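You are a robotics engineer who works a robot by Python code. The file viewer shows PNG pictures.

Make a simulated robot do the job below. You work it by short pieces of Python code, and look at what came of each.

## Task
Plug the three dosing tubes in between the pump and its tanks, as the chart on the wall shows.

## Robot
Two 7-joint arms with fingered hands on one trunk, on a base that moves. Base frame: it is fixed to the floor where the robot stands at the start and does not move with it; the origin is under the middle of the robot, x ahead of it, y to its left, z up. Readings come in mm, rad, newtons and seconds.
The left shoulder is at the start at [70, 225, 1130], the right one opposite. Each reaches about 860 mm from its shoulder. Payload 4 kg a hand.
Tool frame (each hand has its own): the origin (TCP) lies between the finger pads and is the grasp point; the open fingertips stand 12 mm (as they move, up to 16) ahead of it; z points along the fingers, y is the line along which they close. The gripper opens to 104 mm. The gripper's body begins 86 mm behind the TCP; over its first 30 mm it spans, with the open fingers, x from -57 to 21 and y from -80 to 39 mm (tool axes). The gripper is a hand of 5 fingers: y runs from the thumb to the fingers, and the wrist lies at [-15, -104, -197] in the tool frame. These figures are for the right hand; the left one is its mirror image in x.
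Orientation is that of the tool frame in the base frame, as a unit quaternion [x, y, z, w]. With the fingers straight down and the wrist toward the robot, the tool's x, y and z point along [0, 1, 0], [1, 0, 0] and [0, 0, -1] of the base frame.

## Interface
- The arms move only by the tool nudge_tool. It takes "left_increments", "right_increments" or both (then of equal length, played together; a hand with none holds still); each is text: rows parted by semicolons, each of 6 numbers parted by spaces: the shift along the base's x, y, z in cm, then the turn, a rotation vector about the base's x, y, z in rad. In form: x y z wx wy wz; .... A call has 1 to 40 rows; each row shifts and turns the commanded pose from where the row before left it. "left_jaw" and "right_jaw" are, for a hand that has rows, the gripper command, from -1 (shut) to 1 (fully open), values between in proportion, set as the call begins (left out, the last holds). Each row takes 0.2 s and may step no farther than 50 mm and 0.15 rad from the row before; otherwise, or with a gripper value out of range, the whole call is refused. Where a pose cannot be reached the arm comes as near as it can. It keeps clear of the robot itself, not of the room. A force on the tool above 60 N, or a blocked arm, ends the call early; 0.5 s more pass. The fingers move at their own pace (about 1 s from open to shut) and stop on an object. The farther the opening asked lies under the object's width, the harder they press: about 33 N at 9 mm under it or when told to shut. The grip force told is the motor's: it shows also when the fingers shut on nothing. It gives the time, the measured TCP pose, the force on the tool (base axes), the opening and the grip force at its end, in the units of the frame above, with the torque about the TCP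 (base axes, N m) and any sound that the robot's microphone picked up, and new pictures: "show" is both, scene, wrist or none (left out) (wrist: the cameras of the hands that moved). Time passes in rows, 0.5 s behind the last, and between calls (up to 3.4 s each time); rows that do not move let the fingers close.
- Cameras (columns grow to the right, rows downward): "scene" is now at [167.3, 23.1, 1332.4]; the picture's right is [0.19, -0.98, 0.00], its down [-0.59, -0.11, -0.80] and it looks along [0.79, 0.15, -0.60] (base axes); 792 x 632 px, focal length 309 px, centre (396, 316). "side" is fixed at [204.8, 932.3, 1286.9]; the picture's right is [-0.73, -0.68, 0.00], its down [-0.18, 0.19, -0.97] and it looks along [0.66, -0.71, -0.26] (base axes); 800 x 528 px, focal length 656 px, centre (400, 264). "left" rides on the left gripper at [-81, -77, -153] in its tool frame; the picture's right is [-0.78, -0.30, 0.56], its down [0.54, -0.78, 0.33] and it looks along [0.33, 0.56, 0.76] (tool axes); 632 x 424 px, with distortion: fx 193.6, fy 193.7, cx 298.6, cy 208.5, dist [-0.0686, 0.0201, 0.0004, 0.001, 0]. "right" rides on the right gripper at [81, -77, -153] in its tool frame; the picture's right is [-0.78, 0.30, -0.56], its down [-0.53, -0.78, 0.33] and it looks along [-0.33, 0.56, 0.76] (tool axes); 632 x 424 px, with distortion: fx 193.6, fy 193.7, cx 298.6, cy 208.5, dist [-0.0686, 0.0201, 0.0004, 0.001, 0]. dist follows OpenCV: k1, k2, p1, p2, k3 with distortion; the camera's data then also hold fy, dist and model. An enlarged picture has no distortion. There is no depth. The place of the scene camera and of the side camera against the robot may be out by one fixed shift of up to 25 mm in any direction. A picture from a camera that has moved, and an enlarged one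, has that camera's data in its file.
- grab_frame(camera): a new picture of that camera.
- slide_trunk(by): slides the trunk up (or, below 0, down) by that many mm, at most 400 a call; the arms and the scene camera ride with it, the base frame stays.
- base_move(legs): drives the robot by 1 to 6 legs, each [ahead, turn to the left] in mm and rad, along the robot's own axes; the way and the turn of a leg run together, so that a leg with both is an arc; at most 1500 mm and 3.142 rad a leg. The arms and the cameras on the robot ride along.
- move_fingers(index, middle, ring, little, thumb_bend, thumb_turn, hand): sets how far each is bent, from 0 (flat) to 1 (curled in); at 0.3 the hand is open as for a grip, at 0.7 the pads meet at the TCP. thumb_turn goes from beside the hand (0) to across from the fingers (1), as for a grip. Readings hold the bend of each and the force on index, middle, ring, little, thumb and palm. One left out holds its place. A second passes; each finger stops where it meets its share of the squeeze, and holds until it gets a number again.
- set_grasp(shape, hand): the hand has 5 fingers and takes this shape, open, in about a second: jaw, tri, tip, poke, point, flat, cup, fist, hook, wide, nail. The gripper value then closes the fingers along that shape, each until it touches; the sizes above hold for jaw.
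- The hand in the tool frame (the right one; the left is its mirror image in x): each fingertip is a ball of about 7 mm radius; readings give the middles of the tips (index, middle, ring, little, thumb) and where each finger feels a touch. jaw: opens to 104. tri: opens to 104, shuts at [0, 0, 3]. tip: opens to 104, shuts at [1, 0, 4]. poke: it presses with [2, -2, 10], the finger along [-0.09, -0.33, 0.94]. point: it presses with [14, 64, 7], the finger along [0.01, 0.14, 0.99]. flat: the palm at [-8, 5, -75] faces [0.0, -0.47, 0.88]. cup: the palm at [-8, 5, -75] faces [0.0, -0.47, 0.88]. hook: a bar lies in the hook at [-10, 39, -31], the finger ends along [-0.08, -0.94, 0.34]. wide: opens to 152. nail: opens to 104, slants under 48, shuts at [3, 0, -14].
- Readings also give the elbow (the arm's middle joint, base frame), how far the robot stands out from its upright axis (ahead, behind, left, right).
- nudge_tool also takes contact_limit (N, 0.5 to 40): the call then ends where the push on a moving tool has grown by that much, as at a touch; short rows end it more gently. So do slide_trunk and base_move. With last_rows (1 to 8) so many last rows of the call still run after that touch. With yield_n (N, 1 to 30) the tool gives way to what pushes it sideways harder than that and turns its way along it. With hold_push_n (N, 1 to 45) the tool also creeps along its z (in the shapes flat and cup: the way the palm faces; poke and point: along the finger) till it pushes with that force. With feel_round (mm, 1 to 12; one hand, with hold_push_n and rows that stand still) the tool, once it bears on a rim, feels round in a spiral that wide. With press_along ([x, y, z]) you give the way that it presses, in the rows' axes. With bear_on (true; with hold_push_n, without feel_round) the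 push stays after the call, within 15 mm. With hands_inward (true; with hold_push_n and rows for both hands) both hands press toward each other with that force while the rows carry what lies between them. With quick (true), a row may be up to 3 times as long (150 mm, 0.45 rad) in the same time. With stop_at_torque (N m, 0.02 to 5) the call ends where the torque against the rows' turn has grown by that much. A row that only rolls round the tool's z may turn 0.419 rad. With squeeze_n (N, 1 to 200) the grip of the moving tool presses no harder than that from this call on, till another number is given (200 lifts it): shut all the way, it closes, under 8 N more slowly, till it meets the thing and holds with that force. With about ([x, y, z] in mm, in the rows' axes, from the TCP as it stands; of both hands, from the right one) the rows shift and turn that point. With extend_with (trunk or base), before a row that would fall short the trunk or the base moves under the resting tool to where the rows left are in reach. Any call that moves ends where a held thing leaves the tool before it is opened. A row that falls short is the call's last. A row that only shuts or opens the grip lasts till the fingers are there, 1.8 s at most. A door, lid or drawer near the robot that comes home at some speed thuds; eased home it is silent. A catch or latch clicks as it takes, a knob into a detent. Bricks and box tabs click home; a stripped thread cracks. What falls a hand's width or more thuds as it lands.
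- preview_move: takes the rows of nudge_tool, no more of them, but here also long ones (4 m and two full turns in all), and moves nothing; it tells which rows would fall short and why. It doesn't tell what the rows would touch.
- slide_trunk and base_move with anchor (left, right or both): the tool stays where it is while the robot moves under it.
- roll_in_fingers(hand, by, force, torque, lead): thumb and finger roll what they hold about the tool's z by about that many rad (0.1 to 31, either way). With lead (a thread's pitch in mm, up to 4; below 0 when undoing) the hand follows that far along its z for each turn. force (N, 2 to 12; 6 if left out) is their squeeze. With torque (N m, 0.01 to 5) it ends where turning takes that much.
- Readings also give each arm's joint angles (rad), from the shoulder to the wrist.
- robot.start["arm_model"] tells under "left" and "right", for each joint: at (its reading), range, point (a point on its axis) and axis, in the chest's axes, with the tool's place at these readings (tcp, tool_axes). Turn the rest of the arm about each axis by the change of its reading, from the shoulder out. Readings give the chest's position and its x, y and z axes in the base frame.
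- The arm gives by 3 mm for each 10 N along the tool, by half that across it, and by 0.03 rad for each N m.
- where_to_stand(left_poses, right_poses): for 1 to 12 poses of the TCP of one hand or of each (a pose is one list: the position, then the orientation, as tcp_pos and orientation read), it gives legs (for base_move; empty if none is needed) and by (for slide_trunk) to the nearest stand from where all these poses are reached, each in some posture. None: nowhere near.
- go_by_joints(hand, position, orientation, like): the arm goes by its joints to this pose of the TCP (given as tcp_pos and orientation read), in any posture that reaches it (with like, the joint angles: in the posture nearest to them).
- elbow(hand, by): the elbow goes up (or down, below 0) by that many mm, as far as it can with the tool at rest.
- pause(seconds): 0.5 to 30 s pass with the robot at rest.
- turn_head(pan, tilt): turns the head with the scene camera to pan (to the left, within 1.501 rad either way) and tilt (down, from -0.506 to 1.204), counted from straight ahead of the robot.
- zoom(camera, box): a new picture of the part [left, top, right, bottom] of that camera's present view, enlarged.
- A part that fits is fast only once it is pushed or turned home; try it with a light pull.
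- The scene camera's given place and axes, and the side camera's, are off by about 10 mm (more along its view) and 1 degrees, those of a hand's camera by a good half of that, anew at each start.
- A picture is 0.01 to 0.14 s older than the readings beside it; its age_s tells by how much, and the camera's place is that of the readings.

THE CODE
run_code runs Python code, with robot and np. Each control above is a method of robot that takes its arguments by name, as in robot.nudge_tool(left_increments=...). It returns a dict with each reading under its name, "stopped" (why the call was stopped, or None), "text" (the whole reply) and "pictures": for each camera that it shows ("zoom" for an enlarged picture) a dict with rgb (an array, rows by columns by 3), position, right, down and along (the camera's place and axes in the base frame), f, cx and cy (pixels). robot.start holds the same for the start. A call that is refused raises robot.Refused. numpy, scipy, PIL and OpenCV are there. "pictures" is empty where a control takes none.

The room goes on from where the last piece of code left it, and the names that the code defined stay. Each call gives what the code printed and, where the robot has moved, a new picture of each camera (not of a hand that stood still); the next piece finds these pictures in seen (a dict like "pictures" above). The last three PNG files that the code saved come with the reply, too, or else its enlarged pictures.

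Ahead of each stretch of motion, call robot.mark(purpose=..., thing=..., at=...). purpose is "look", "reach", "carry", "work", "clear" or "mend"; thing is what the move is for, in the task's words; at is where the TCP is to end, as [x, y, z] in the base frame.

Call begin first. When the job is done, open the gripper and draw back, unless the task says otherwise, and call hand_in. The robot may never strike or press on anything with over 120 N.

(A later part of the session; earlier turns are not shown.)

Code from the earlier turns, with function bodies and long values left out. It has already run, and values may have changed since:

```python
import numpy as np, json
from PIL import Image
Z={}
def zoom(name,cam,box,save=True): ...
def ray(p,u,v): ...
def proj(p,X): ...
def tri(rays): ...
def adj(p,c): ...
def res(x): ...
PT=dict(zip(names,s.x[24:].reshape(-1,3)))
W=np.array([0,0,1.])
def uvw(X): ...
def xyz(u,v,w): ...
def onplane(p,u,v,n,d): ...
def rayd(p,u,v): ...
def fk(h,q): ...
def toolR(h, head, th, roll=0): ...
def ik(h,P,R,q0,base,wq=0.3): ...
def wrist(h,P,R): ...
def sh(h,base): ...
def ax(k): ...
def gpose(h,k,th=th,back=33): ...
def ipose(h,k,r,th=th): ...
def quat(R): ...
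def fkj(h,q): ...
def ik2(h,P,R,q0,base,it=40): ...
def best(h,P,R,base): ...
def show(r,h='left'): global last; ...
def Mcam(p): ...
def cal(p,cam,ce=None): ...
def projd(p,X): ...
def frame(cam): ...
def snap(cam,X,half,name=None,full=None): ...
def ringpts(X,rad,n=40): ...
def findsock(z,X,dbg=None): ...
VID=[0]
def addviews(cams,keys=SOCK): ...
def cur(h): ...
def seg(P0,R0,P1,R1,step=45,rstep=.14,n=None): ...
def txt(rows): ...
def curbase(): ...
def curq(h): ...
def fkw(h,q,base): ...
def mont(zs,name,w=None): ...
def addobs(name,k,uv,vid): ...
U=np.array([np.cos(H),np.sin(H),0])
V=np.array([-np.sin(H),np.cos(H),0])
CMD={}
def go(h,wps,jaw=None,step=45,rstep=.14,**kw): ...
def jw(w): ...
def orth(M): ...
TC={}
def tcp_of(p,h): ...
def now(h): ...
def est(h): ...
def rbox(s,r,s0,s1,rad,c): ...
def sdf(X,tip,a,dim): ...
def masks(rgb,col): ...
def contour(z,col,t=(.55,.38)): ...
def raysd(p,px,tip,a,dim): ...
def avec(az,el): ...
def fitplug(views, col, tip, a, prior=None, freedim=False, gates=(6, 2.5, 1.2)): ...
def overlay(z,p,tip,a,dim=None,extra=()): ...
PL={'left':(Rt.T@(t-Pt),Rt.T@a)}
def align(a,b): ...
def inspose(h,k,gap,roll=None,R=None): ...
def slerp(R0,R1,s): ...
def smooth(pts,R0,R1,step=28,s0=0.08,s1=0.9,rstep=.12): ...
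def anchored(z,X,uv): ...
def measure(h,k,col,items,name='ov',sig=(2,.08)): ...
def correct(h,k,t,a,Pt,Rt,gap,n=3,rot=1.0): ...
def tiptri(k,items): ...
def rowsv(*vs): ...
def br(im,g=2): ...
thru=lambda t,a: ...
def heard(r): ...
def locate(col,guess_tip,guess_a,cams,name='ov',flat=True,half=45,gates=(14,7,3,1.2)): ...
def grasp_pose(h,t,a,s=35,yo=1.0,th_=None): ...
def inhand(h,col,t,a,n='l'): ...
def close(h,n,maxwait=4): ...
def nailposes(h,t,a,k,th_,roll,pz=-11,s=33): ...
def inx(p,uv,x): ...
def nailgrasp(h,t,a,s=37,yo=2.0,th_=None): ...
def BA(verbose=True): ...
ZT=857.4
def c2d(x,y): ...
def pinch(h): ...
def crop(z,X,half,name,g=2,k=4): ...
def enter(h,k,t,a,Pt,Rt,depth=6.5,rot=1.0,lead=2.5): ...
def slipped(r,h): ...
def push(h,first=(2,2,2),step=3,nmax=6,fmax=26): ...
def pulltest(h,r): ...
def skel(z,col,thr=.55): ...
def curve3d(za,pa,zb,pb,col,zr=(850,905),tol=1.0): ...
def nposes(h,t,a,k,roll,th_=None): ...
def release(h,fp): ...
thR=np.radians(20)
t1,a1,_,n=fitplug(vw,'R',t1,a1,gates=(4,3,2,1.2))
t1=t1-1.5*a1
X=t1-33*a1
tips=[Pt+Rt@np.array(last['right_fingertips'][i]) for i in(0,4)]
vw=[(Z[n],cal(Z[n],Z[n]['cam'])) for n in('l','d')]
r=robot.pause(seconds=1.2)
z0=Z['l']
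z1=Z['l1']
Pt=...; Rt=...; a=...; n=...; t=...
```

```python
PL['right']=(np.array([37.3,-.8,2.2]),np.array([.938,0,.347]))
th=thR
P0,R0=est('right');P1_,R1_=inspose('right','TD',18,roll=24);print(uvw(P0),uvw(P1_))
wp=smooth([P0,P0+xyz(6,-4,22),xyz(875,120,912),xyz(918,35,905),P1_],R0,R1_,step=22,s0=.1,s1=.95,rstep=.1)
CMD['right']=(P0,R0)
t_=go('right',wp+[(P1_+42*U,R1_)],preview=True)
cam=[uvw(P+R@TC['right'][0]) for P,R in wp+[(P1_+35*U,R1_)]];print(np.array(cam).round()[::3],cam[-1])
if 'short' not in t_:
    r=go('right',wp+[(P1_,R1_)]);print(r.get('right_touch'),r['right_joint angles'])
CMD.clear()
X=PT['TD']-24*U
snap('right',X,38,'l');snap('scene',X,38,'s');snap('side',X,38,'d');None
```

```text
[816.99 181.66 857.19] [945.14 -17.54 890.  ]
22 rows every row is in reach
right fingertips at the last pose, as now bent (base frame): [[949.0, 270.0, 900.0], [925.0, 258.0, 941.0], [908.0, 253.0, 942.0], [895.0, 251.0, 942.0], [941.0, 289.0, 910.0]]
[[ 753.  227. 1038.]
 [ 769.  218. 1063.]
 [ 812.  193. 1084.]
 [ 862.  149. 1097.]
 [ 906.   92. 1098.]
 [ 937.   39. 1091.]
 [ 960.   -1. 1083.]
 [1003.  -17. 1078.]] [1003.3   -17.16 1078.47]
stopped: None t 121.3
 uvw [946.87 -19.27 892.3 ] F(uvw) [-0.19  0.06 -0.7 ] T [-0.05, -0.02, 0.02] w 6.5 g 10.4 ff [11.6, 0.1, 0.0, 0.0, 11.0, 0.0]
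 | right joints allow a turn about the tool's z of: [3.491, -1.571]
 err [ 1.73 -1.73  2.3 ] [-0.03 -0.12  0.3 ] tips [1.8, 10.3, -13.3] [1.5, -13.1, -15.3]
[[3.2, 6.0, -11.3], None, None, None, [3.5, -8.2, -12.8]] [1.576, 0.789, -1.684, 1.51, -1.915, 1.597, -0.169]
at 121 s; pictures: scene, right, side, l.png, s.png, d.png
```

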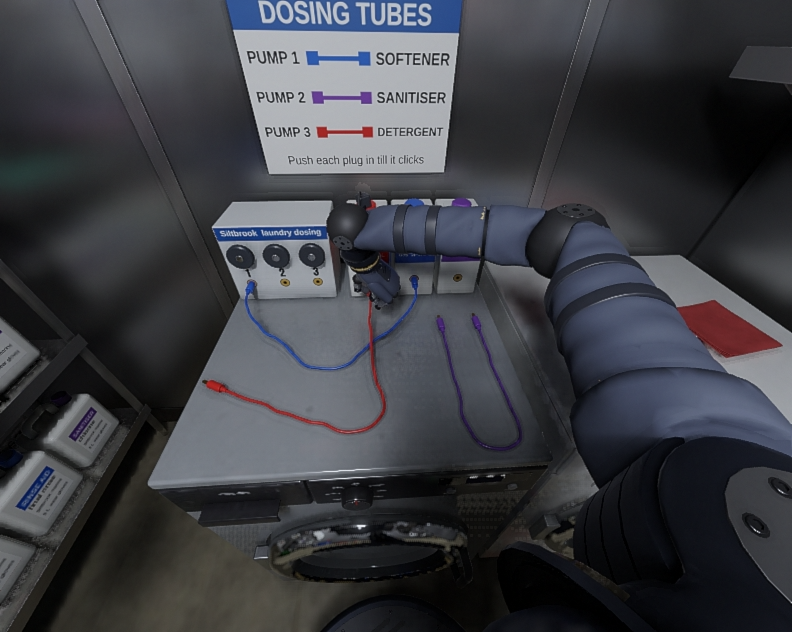

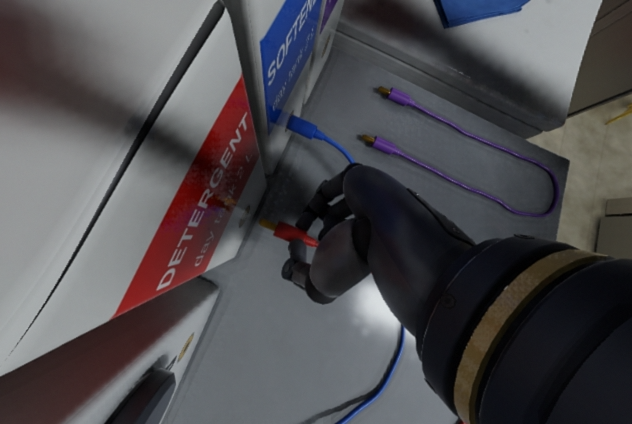

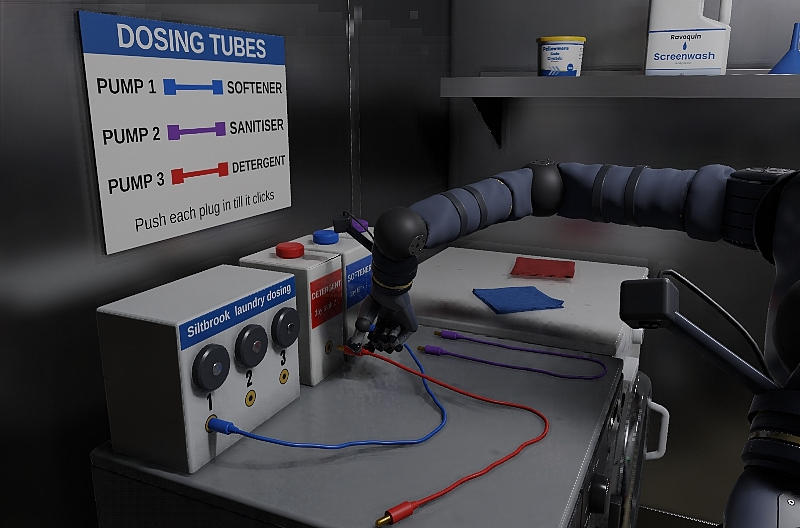

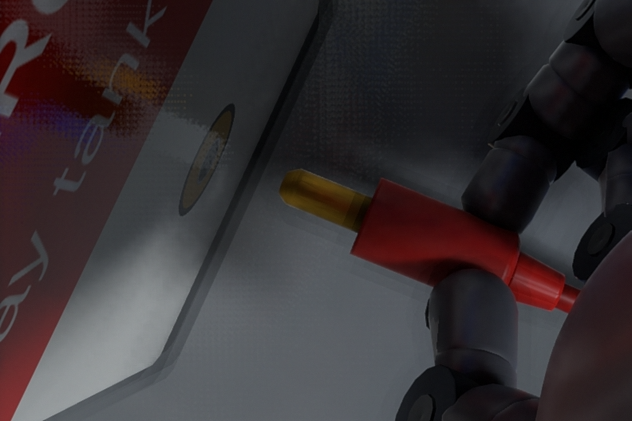

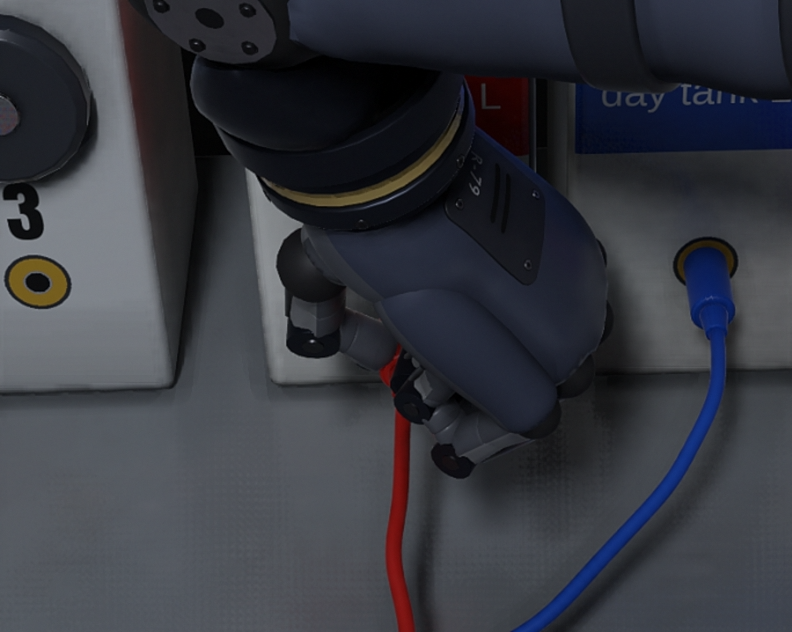

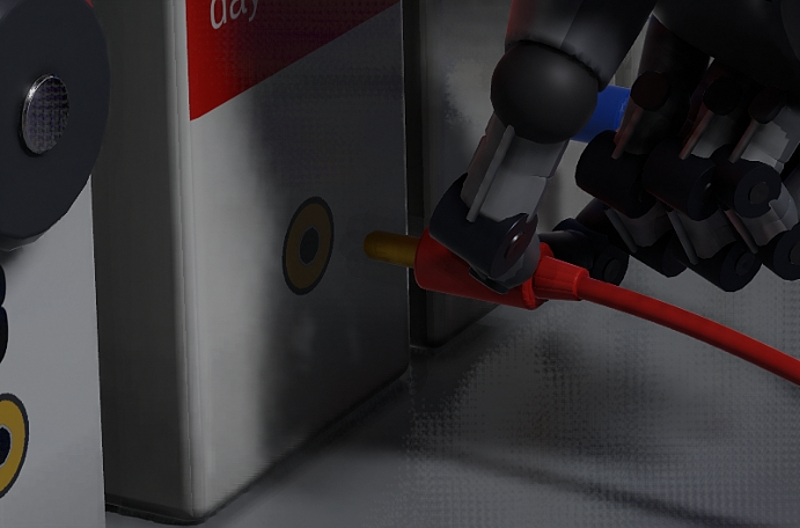

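```python
print(proj(cal(Z['d'],'side'),PT['TD']),proj(cal(Z['l'],'right'),PT['TD']))
t,a,Pt,Rt=measure('right','TD','R',[('l',(207,159)),('d',(308,245.5))],sig=(3,.15))
Image.fromarray(br(np.array(Image.open('ov.png')),1.8)).save('ov.png')
```

```text
[308.3  245.74] [197.89 157.38]
l socket [207 159] shift [1.56 0.37 0.29]
d socket [308.  245.5] shift [-0.07 -0.02 -0.05]
pts [176, 117] tip-socket uvw [-14.95  -1.38   2.31] yaw,pitch deg [0.83 0.64] in tool [38.72 -1.57  1.94] [ 0.94 -0.01  0.34]
at 121 s; pictures: ov.png
```

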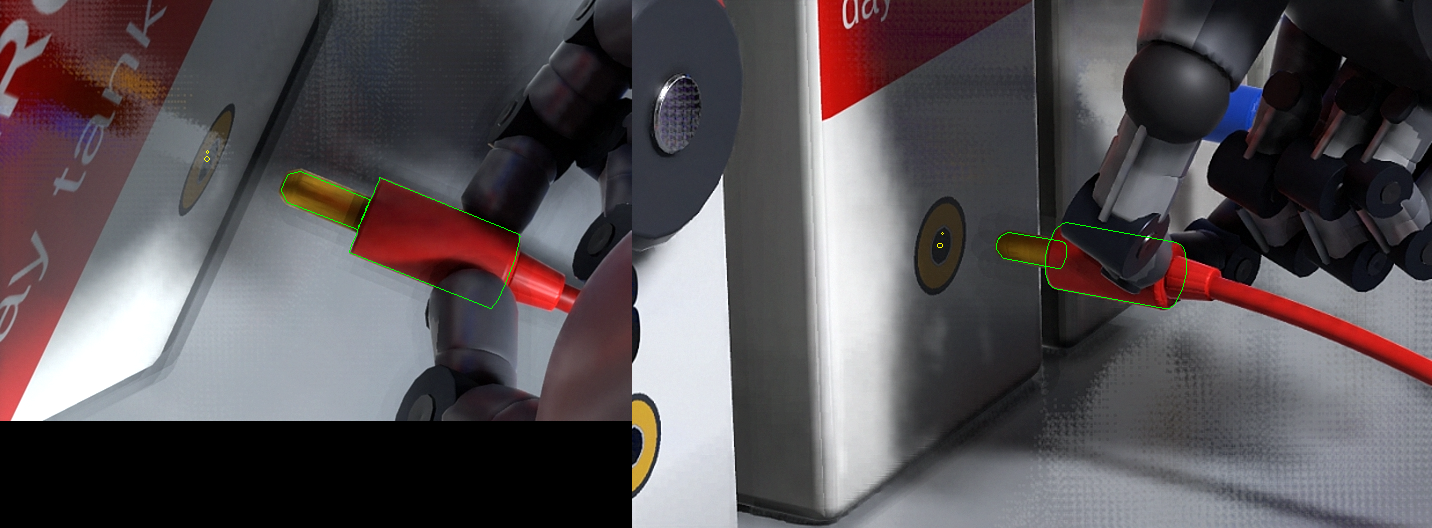

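```python
VID[0]+=1;addobs('l','TD',(207,159),VID[0])
robot.mark(purpose='work',thing='red dosing tube plug into the detergent tank',at=(Pt+30*U).tolist())
r=correct('right','TD',t,a,Pt,Rt,5.5,n=3)
X=PT['TD']-18*U
snap('right',X,32,'l');snap('side',X,32,'d');mont([br(Z['l']['rgb'],1.8),br(Z['d']['rgb'],1.8)],'m');print(proj(cal(Z['l'],'right'),PT['TD']))
```

```text
stopped: None t 122.1
 uvw [957.02 -16.13 890.8 ] F(uvw) [-0.17  0.79 -0.4 ] T [-0.02, 0.01, 0.04] w 6.5 g 10.1 ff [11.7, 0.0, 0.0, 0.0, 11.0, 0.0]
 | right joints allow a turn about the tool's z of: [3.491, -1.571]
[209.25 164.66]
at 122 s; pictures: scene, right, side, l.png, d.png, m.png
```

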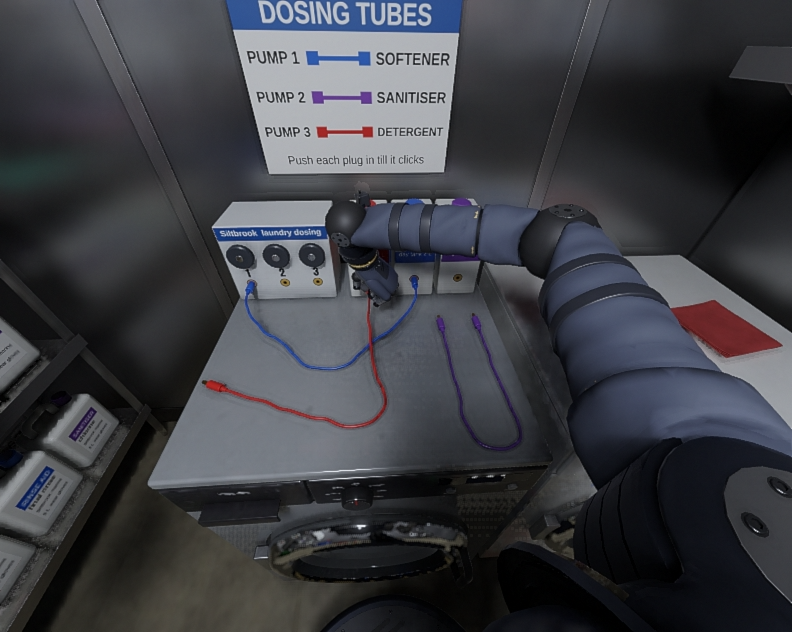

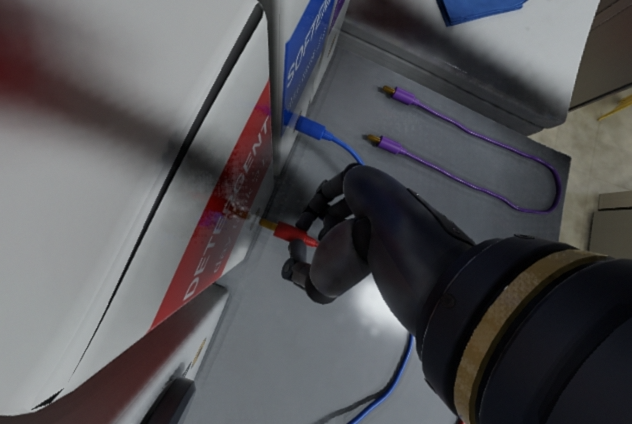

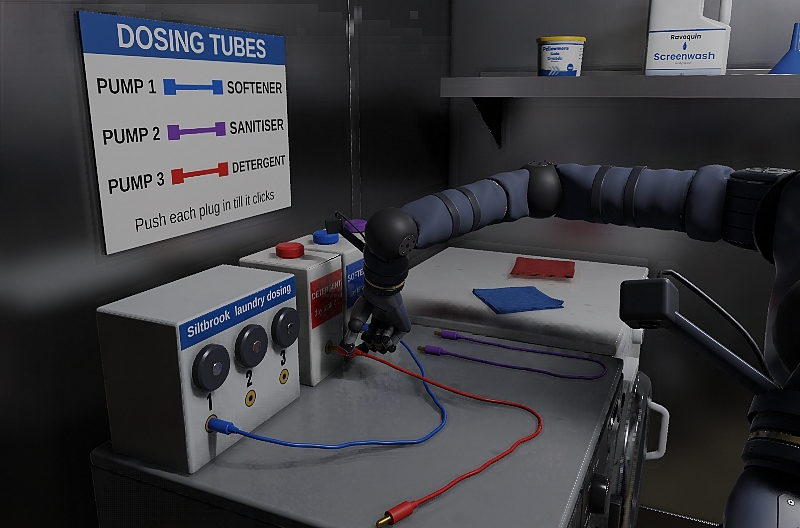

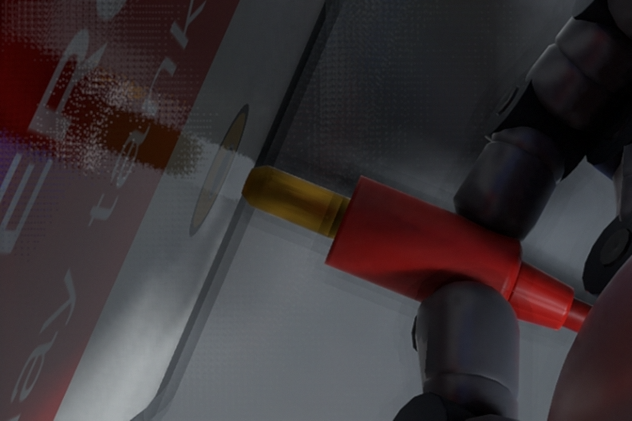

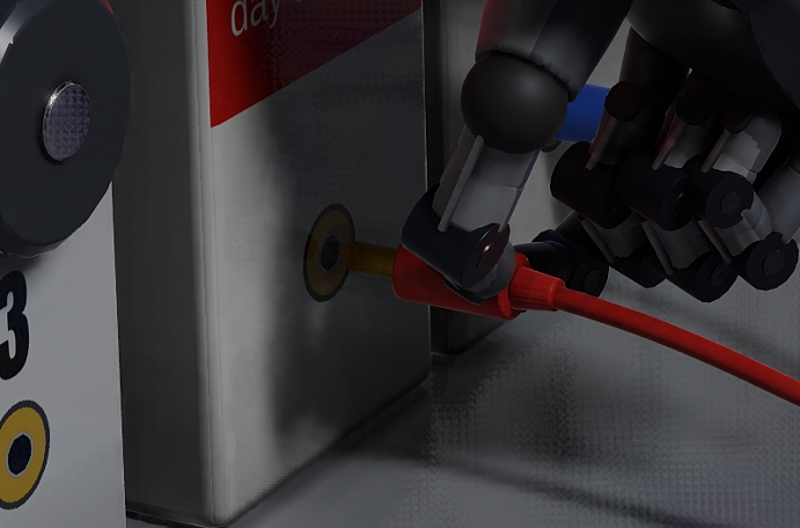

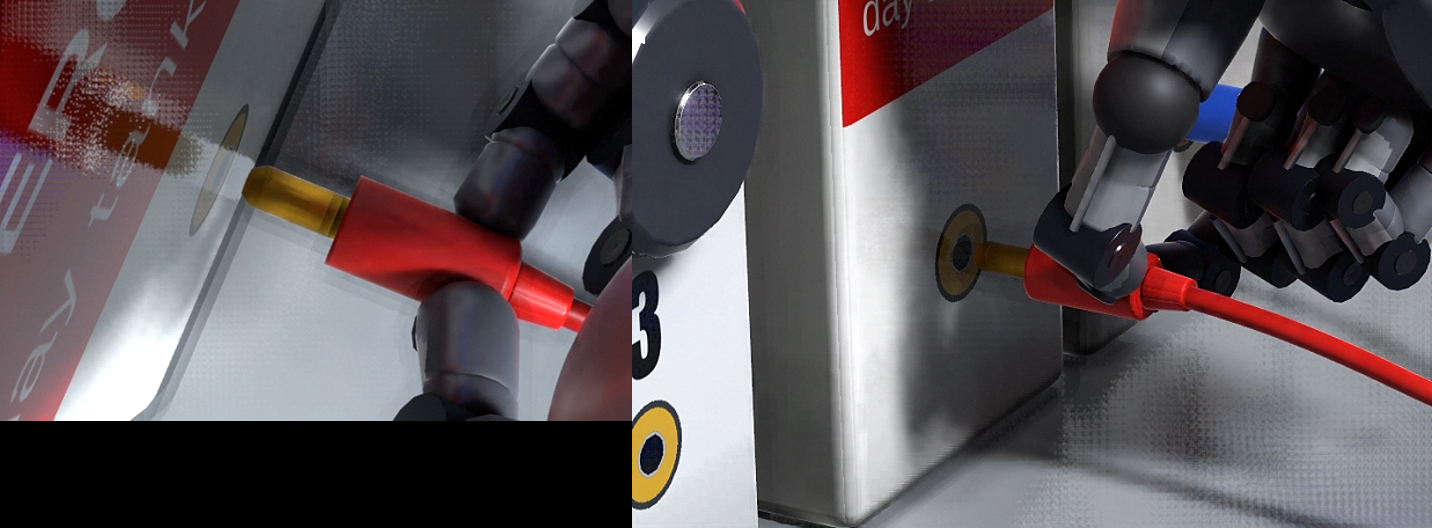

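```python
t,a,Pt,Rt=measure('right','TD','R',[('l',(219,170.5)),('d',(328.5,252.5))],sig=(3,.15))
assert np.linalg.norm(uvw(t-PT['TD'])[1:])<2
def push(h,first=(2,2,2),step=3,nmax=6,fmax=26,sq=200):
    r=robot.nudge_tool(**{h+'_increments':rowsv(0*U,*[f*U for f in first]),h+'_jaw':-1},squeeze_n=sq);show(r,h);print(r.get(h+'_touch'))
    for i in range(nmax):
        F=-uvw(np.array(r[h+'_contact_force']))[0]
        if heard(r) or F>fmax or slipped(r,h) or r[h+'_grip_width']<3:break
        r=robot.nudge_tool(**{h+'_increments':rowsv(step/2*U,step/2*U)});show(r,h);print(r.get(h+'_touch'))
    return r
r=enter('right','TD',t,a,Pt,Rt,depth=7)
if -uvw(np.array(r['right_mean force']))[0]<6.5 and not slipped(r,'right'):
    r=push('right',first=(1.5,1.5,1.5,1.5),sq=22)
snap('right',X,32,'l');snap('side',X,32,'d');mont([br(Z['l']['rgb'],1.8),br(Z['d']['rgb'],1.8)],'m')
```

```text
l socket [219.  170.5] shift [ 1.69 -0.27  0.23]
d socket [328.5 252.5] shift [-0.14 -0.06 -0.06]
pts [206, 113] tip-socket uvw [-4.96 -0.08  0.2 ] yaw,pitch deg [-0.25  0.21] in tool [39.27 -1.66  0.43] [ 0.94 -0.01  0.34]
stopped: None t 124.2
 uvw [964.94 -17.   889.4 ] F(uvw) [-1.88 -1.28 -0.7 ] T [0.02, -0.03, -0.01] w 6.5 g 10.4 ff [11.9, 0.1, 0.0, 0.1, 10.7, 0.0]
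 | right joints allow a turn about the tool's z of: [3.491, -1.571]
[[2.7, 6.2, -10.5], None, None, None, [2.3, -8.2, -11.9]] mean F [-2.97 -0.34 -0.48]
stopped: None t 125.6
 uvw [971.67 -16.64 890.8 ] F(uvw) [-6.89 -0.83 -1.1 ] T [0.03, -0.04, -0.04] w 6.0 g 22.4 ff [21.8, 0.1, 0.1, 0.0, 19.5, 0.0]
 | right joints allow a turn about the tool's z of: [3.491, -1.571]
[[3.4, 6.1, -9.9], None, None, None, [2.0, -7.9, -10.9]]
stopped: None t 126.2
 uvw [972.22 -17.56 889.9 ] F(uvw) [-7.99 -0.68 -0.6 ] T [0.05, -0.08, -0.04] w 6.0 g 21.4 ff [22.9, 0.0, 0.1, 0.0, 19.5, 0.0]
 | right joints allow a turn about the tool's z of: [3.491, -1.571]
[[2.9, 6.3, -9.7], None, None, None, [2.6, -7.9, -10.8]]
stopped: None t 127.0
 uvw [972.81 -17.01 889.2 ] F(uvw) [-10.55  -1.12  -1.1 ] T [0.05, -0.05, -0.08] w 6.0 g 22.6 ff [23.9, 0.1, 0.1, 0.1, 19.6, 0.1]
 | right joints allow a turn about the tool's z of: [3.491, -1.571]
[[3.7, 5.5, -10.5], None, None, None, [0.3, -8.3, -11.0]]
stopped: None t 127.6
 uvw [978.42 -17.56 890.5 ] F(uvw) [-9.79 -1.05 -1.4 ] T [0.04, -0.05, -0.07] w 6.0 g 22.0 ff [23.5, 0.0, 0.0, 0.1, 20.1, 0.0]
 | right joints allow a turn about the tool's z of: [3.491, -1.571]
 | heard: snap
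[[3.4, 5.5, -10.3], None, None, None, [1.9, -7.6, -10.9]]
at 128 s; pictures: scene, right, side, l.png, d.png, m.png
```

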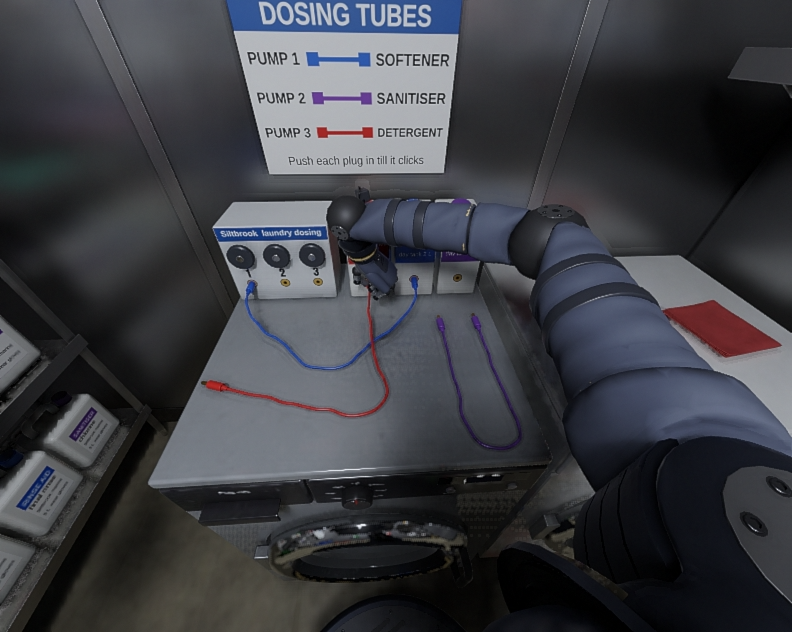

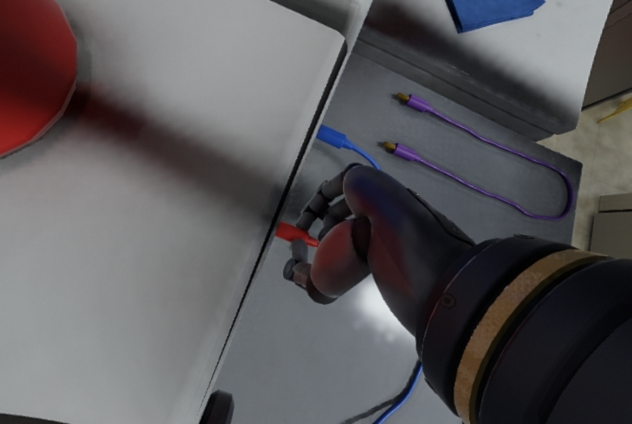

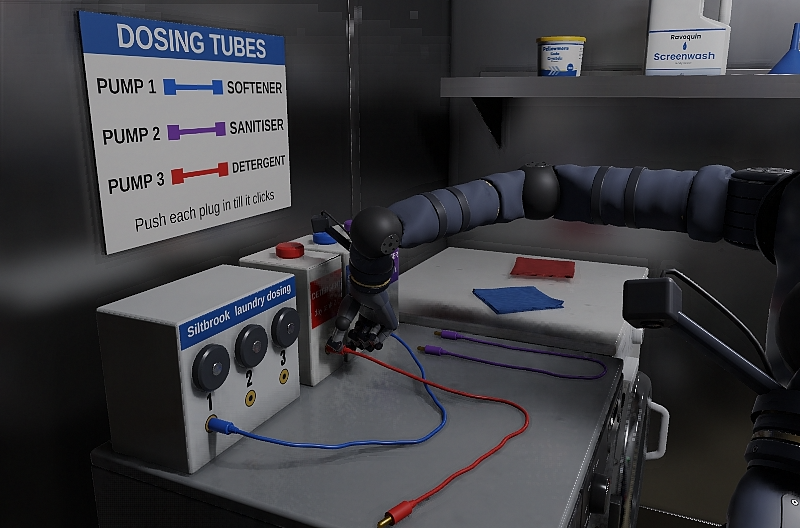

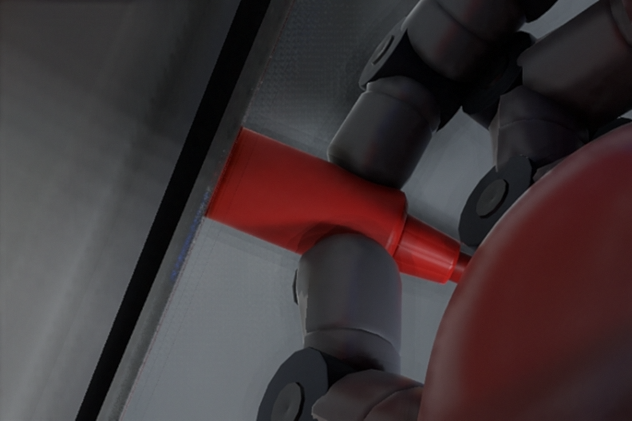

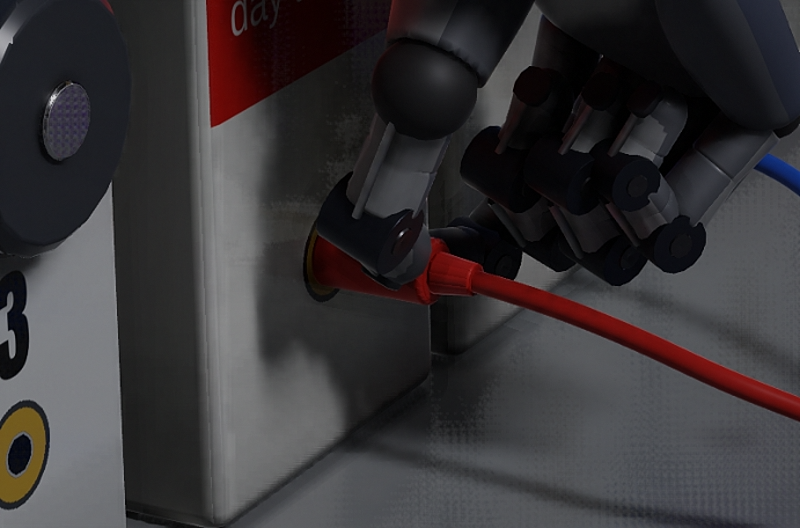

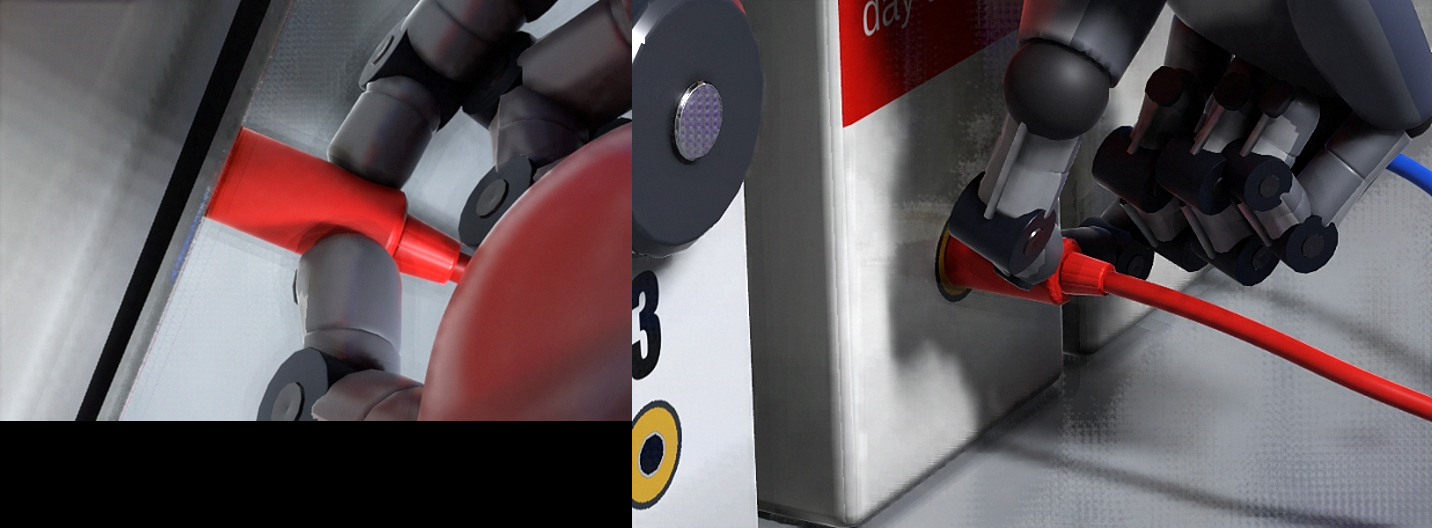

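```python
r,fp=pulltest('right',r)
pdd=cal(frame('side'),'side');gt=onplane(pdd,378,524,W,ZT);gb=onplane(pdd,420,502,W,ZT);ga=(gt-gb)/np.linalg.norm(gt-gb)
t2,a2=locate('R',gt,ga,['side','scene'],flat=False)
```

```text
stopped: None t 128.7
 uvw [977.68 -16.9  888.8 ] F(uvw) [ 3.77 -0.37 -0.8 ] T [-0.07, 0.05, 0.0] w 5.9 g 21.6 ff [23.6, 0.0, 0.0, 0.0, 20.5, 0.1]
 | right joints allow a turn about the tool's z of: [3.491, -1.571]
pull [ 3.95 -0.79 -1.17]
[169, 129] tip [756.43 283.64 856.75] heading rel U 72.27866264142382 pitch 0.33670228011582204
at 129 s; pictures: scene, side, ov.png
```

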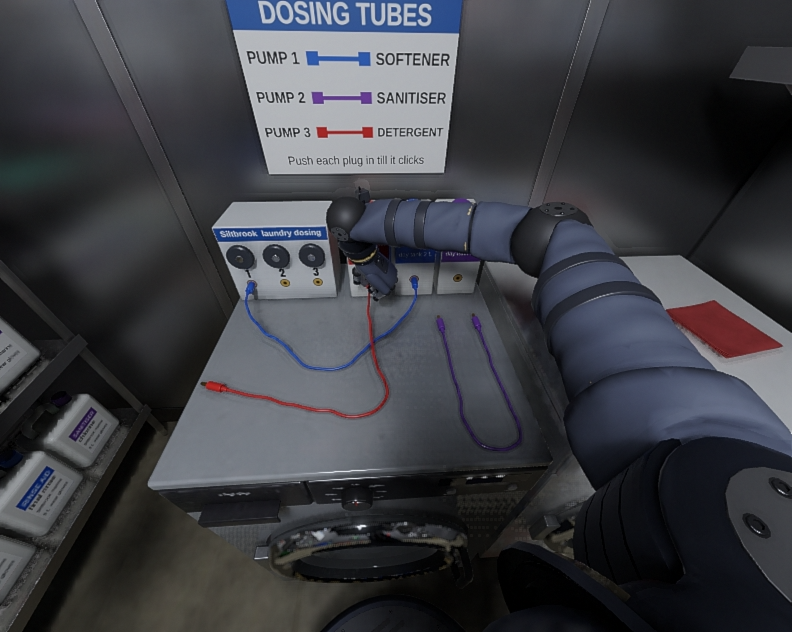

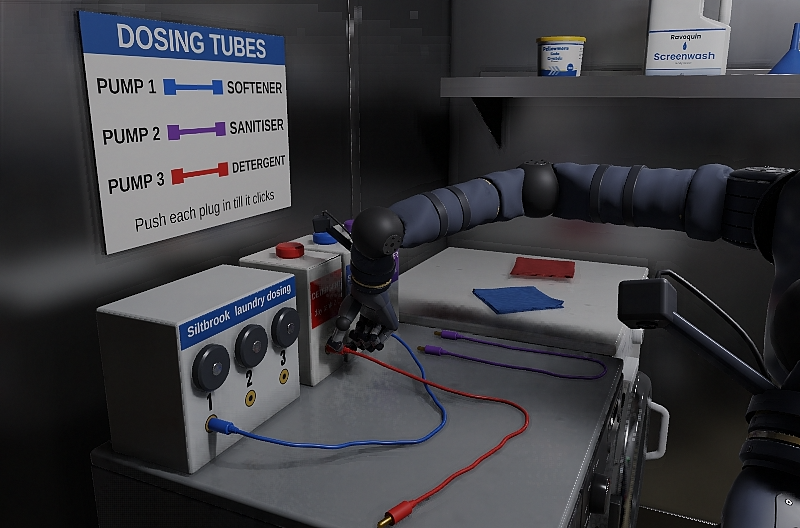

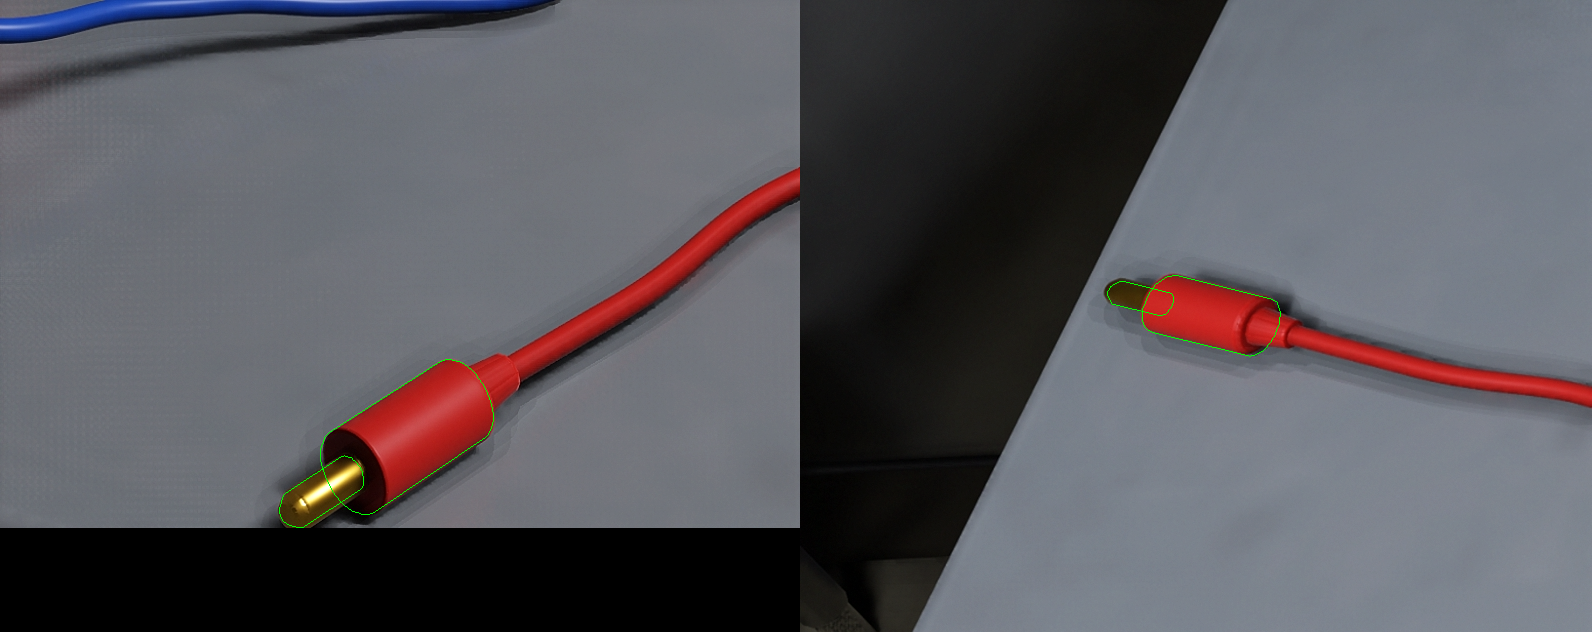

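```python
def release(h,fp,up,w=27):
    r=robot.nudge_tool(**{h+'_increments':rowsv(max(fp,0)/2.4*U,0*U,1.0*up),h+'_jaw':jw(w)});show(r,h)
    if r[h+'_grip_width']<21:r=robot.pause(seconds=.5);show(r,h)
    return r
Pg,Rg=nailgrasp('right',t2,a2,s=36,yo=-.5);Ph=Pg+[0,0,30]
P0,R0=est('right');up=R0@[np.sin(thR),0,-np.cos(thR)]
wp=smooth([P0,P0+20*up-10*U,P0+45*up-45*U+15*V,xyz(830,130,935),Ph+[0,0,22]+12*U-16*V,Ph],R0,Rg,step=36,s0=.15,s1=.9)
CMD['right']=(P0,R0);t_=go('right',wp+[(Pg,Rg)],preview=True)
if 'short' not in t_:
    robot.mark(purpose='clear',thing='red dosing tube plug at the detergent tank',at=(P0+45*up-45*U).tolist())
    r=release('right',fp,up)
    if r['right_grip_width']>21:
        CMD['right']=est('right');robot.mark(purpose='reach',thing='second red dosing tube plug',at=Pg.tolist());r=go('right',wp+[(Ph,Rg)])
CMD.clear()
addviews(['right'],['P2','P3']);BA()
snap('side',PT['TD']-20*U,40,'d')
t2,a2=locate('R',t2,a2,['right'],gates=(5,3,2,1.2))
```

```text
21 rows every row is in reach
right fingertips at the last pose, as now bent (base frame): [[641.0, 466.0, 857.0], [628.0, 438.0, 895.0], [627.0, 421.0, 896.0], [625.0, 408.0, 895.0], [618.0, 466.0, 859.0]]
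stopped: None t 129.8
 uvw [975.49 -16.19 889.8 ] F(uvw) [-0.06 -0.51  0.1 ] T [0.02, 0.0, -0.03] w 28.4 g 0.1 ff [0.1, 0.0, 0.0, 0.0, 0.1, 0.0]
 | right joints allow a turn about the tool's z of: [3.491, -1.571]
stopped: None t 134.3
 uvw [747.74 253.29 873.7 ] F(uvw) [-1.07 -0.07  0.  ] T [0.04, 0.0, 0.01] w 28.4 g 0.1 ff [0.0, 0.1, 0.0, 0.0, 0.0, 0.1]
 | right joints allow a turn about the tool's z of: [4.363, -2.967]
 err [0.78 0.95 1.24] [-0.22 -0.02 -0.46] tips [2.0, 20.5, -14.3] [2.5, -23.0, -15.0]
right P2 [-0.8  0.6] a1.02; P3 [-0.9  0.5] a1.02
cost 33.67172211316971 n 136
scene [21.87  5.56 -1.52] [-0.51  0.52 -0.3 ]
side [ 4.   -3.58 25.15] [ 0.5  -0.15  0.16]
right [ 5.71  4.18 -0.08] [-0.19 -0.29  0.05]
left [-4.39 -0.42  1.77] [0.25 0.69 0.06]
{'P1': [998.8, 249.4, 900.3], 'P2': [998.7, 174.5, 900.2], 'P3': [998.6, 99.4, 900.2], 'TD': [998.3, -20.9, 900.3], 'TS': [998.1, -125.9, 900.3], 'TN': [997.9, -230.9, 900.3]}
[138] tip [754.96 284.97 857.49] heading rel U 71.6827023077309 pitch 0.18437355161846722
at 134 s; pictures: scene, right, side, d.png, ov.png
```

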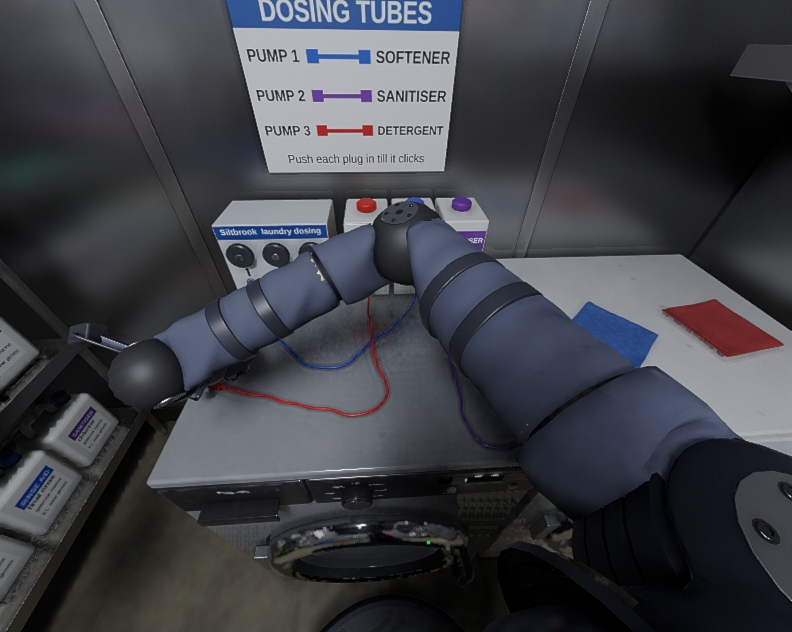

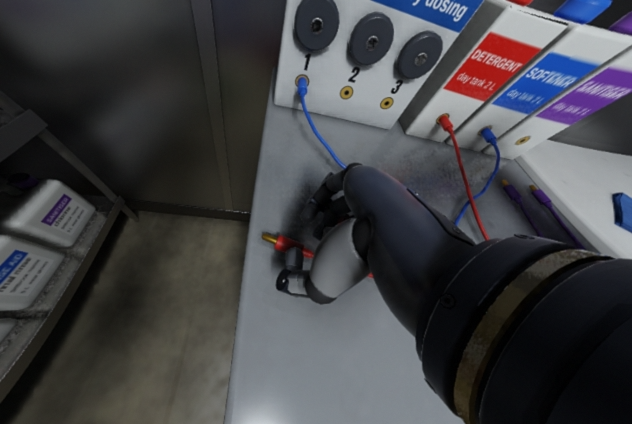

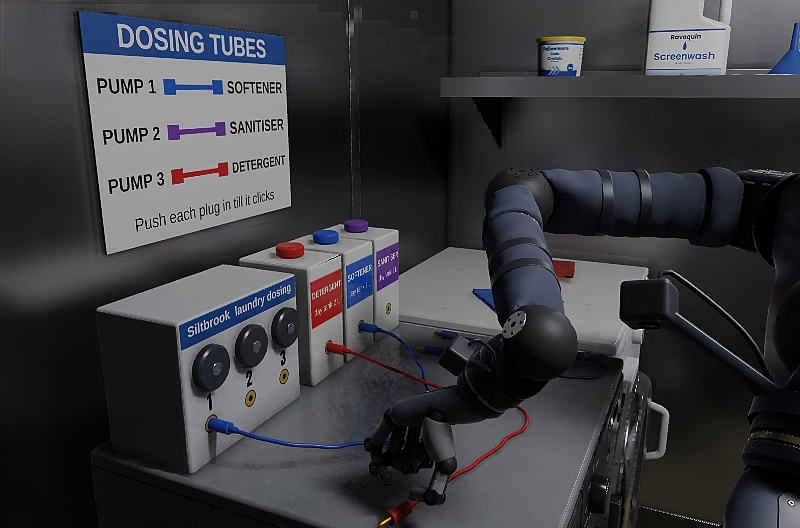

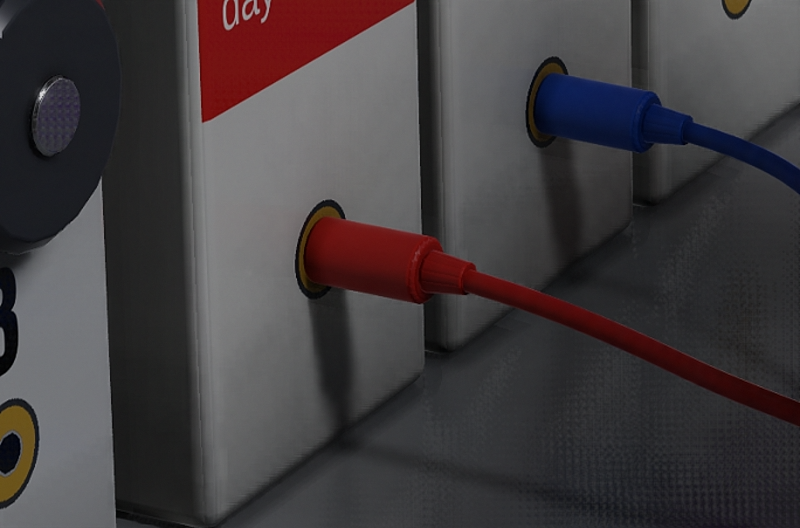

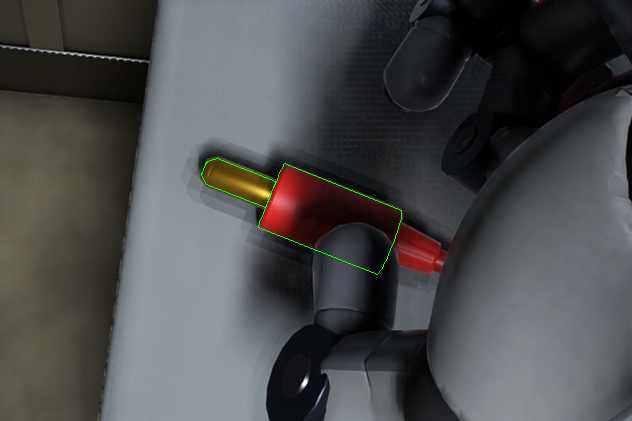

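```python
def pick(h,col,t,a,s=36,yo=-.8,th_=None,sq=11):
    Pg,Rg=nailgrasp(h,t,a,s=s,yo=yo,th_=th_);CMD[h]=now(h)
    r=go(h,[(Pg+[0,0,14],Rg,12),(Pg+[0,0,5],Rg,4.5),(Pg+[0,0,-2],Rg,1.2)],contact_limit=2.8);CMD.clear();print(r.get(h+'_touch'))
    Pt,Rt=now(h);bz=np.mean([(Pt+Rt@np.array(r[h+'_fingertips'][i]))[2] for i in(0,4)]);print('balls z',bz)
    X=t-30*a;snap(h,X,38,'l_open')
    if bz>861.5:return r,False
    r=robot.nudge_tool(**{h+'_increments':rowsv(*[0*U]*6),h+'_jaw':-1},squeeze_n=sq);show(r,h);print(r[h+'_fingertips'][0],r[h+'_fingertips'][4],r.get(h+'_touch'))
    snap(h,X,38,'l0');inhand(h,col,t,a,'l0');snap('side',X,38,'d');return r,True
r,ok=pick('right','R',t2,a2)
```

```text
stopped: None t 136.8
 uvw [744.69 250.7  842.9 ] F(uvw) [0.6  0.54 1.3 ] T [0.0, -0.01, 0.0] w 28.5 g 0.0 ff [0.8, 0.0, 0.1, 0.1, 0.8, 0.0]
 | right joints allow a turn about the tool's z of: [4.887, -1.047]
 err [-0.75 -2.97  2.44] [0.02 0.03 0.31] tips [2.0, 20.5, -14.3] [3.5, -21.7, -15.4]
[[-1.9, 16.7, -7.7], None, None, None, [-1.7, -24.0, -8.1]]
balls z 858.0048086138798
stopped: None t 138.5
 uvw [744.54 250.22 842.7 ] F(uvw) [0.12 0.38 2.3 ] T [-0.02, 0.0, -0.01] w 10.1 g 6.4 ff [7.8, 0.0, 0.0, 0.1, 6.8, 0.1]
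 | right joints allow a turn about the tool's z of: [4.887, -1.047]
[3.3, 11.0, -13.7] [2.8, -13.8, -16.7] [[2.5, 7.5, -13.1], None, None, None, [1.1, -9.1, -14.0]]
in hand (array([37.89, -2.63, -0.35]), array([ 0.93, -0.04,  0.37])) [183]
at 138 s; pictures: scene, right, side, l_open.png, l0.png, d.png
```

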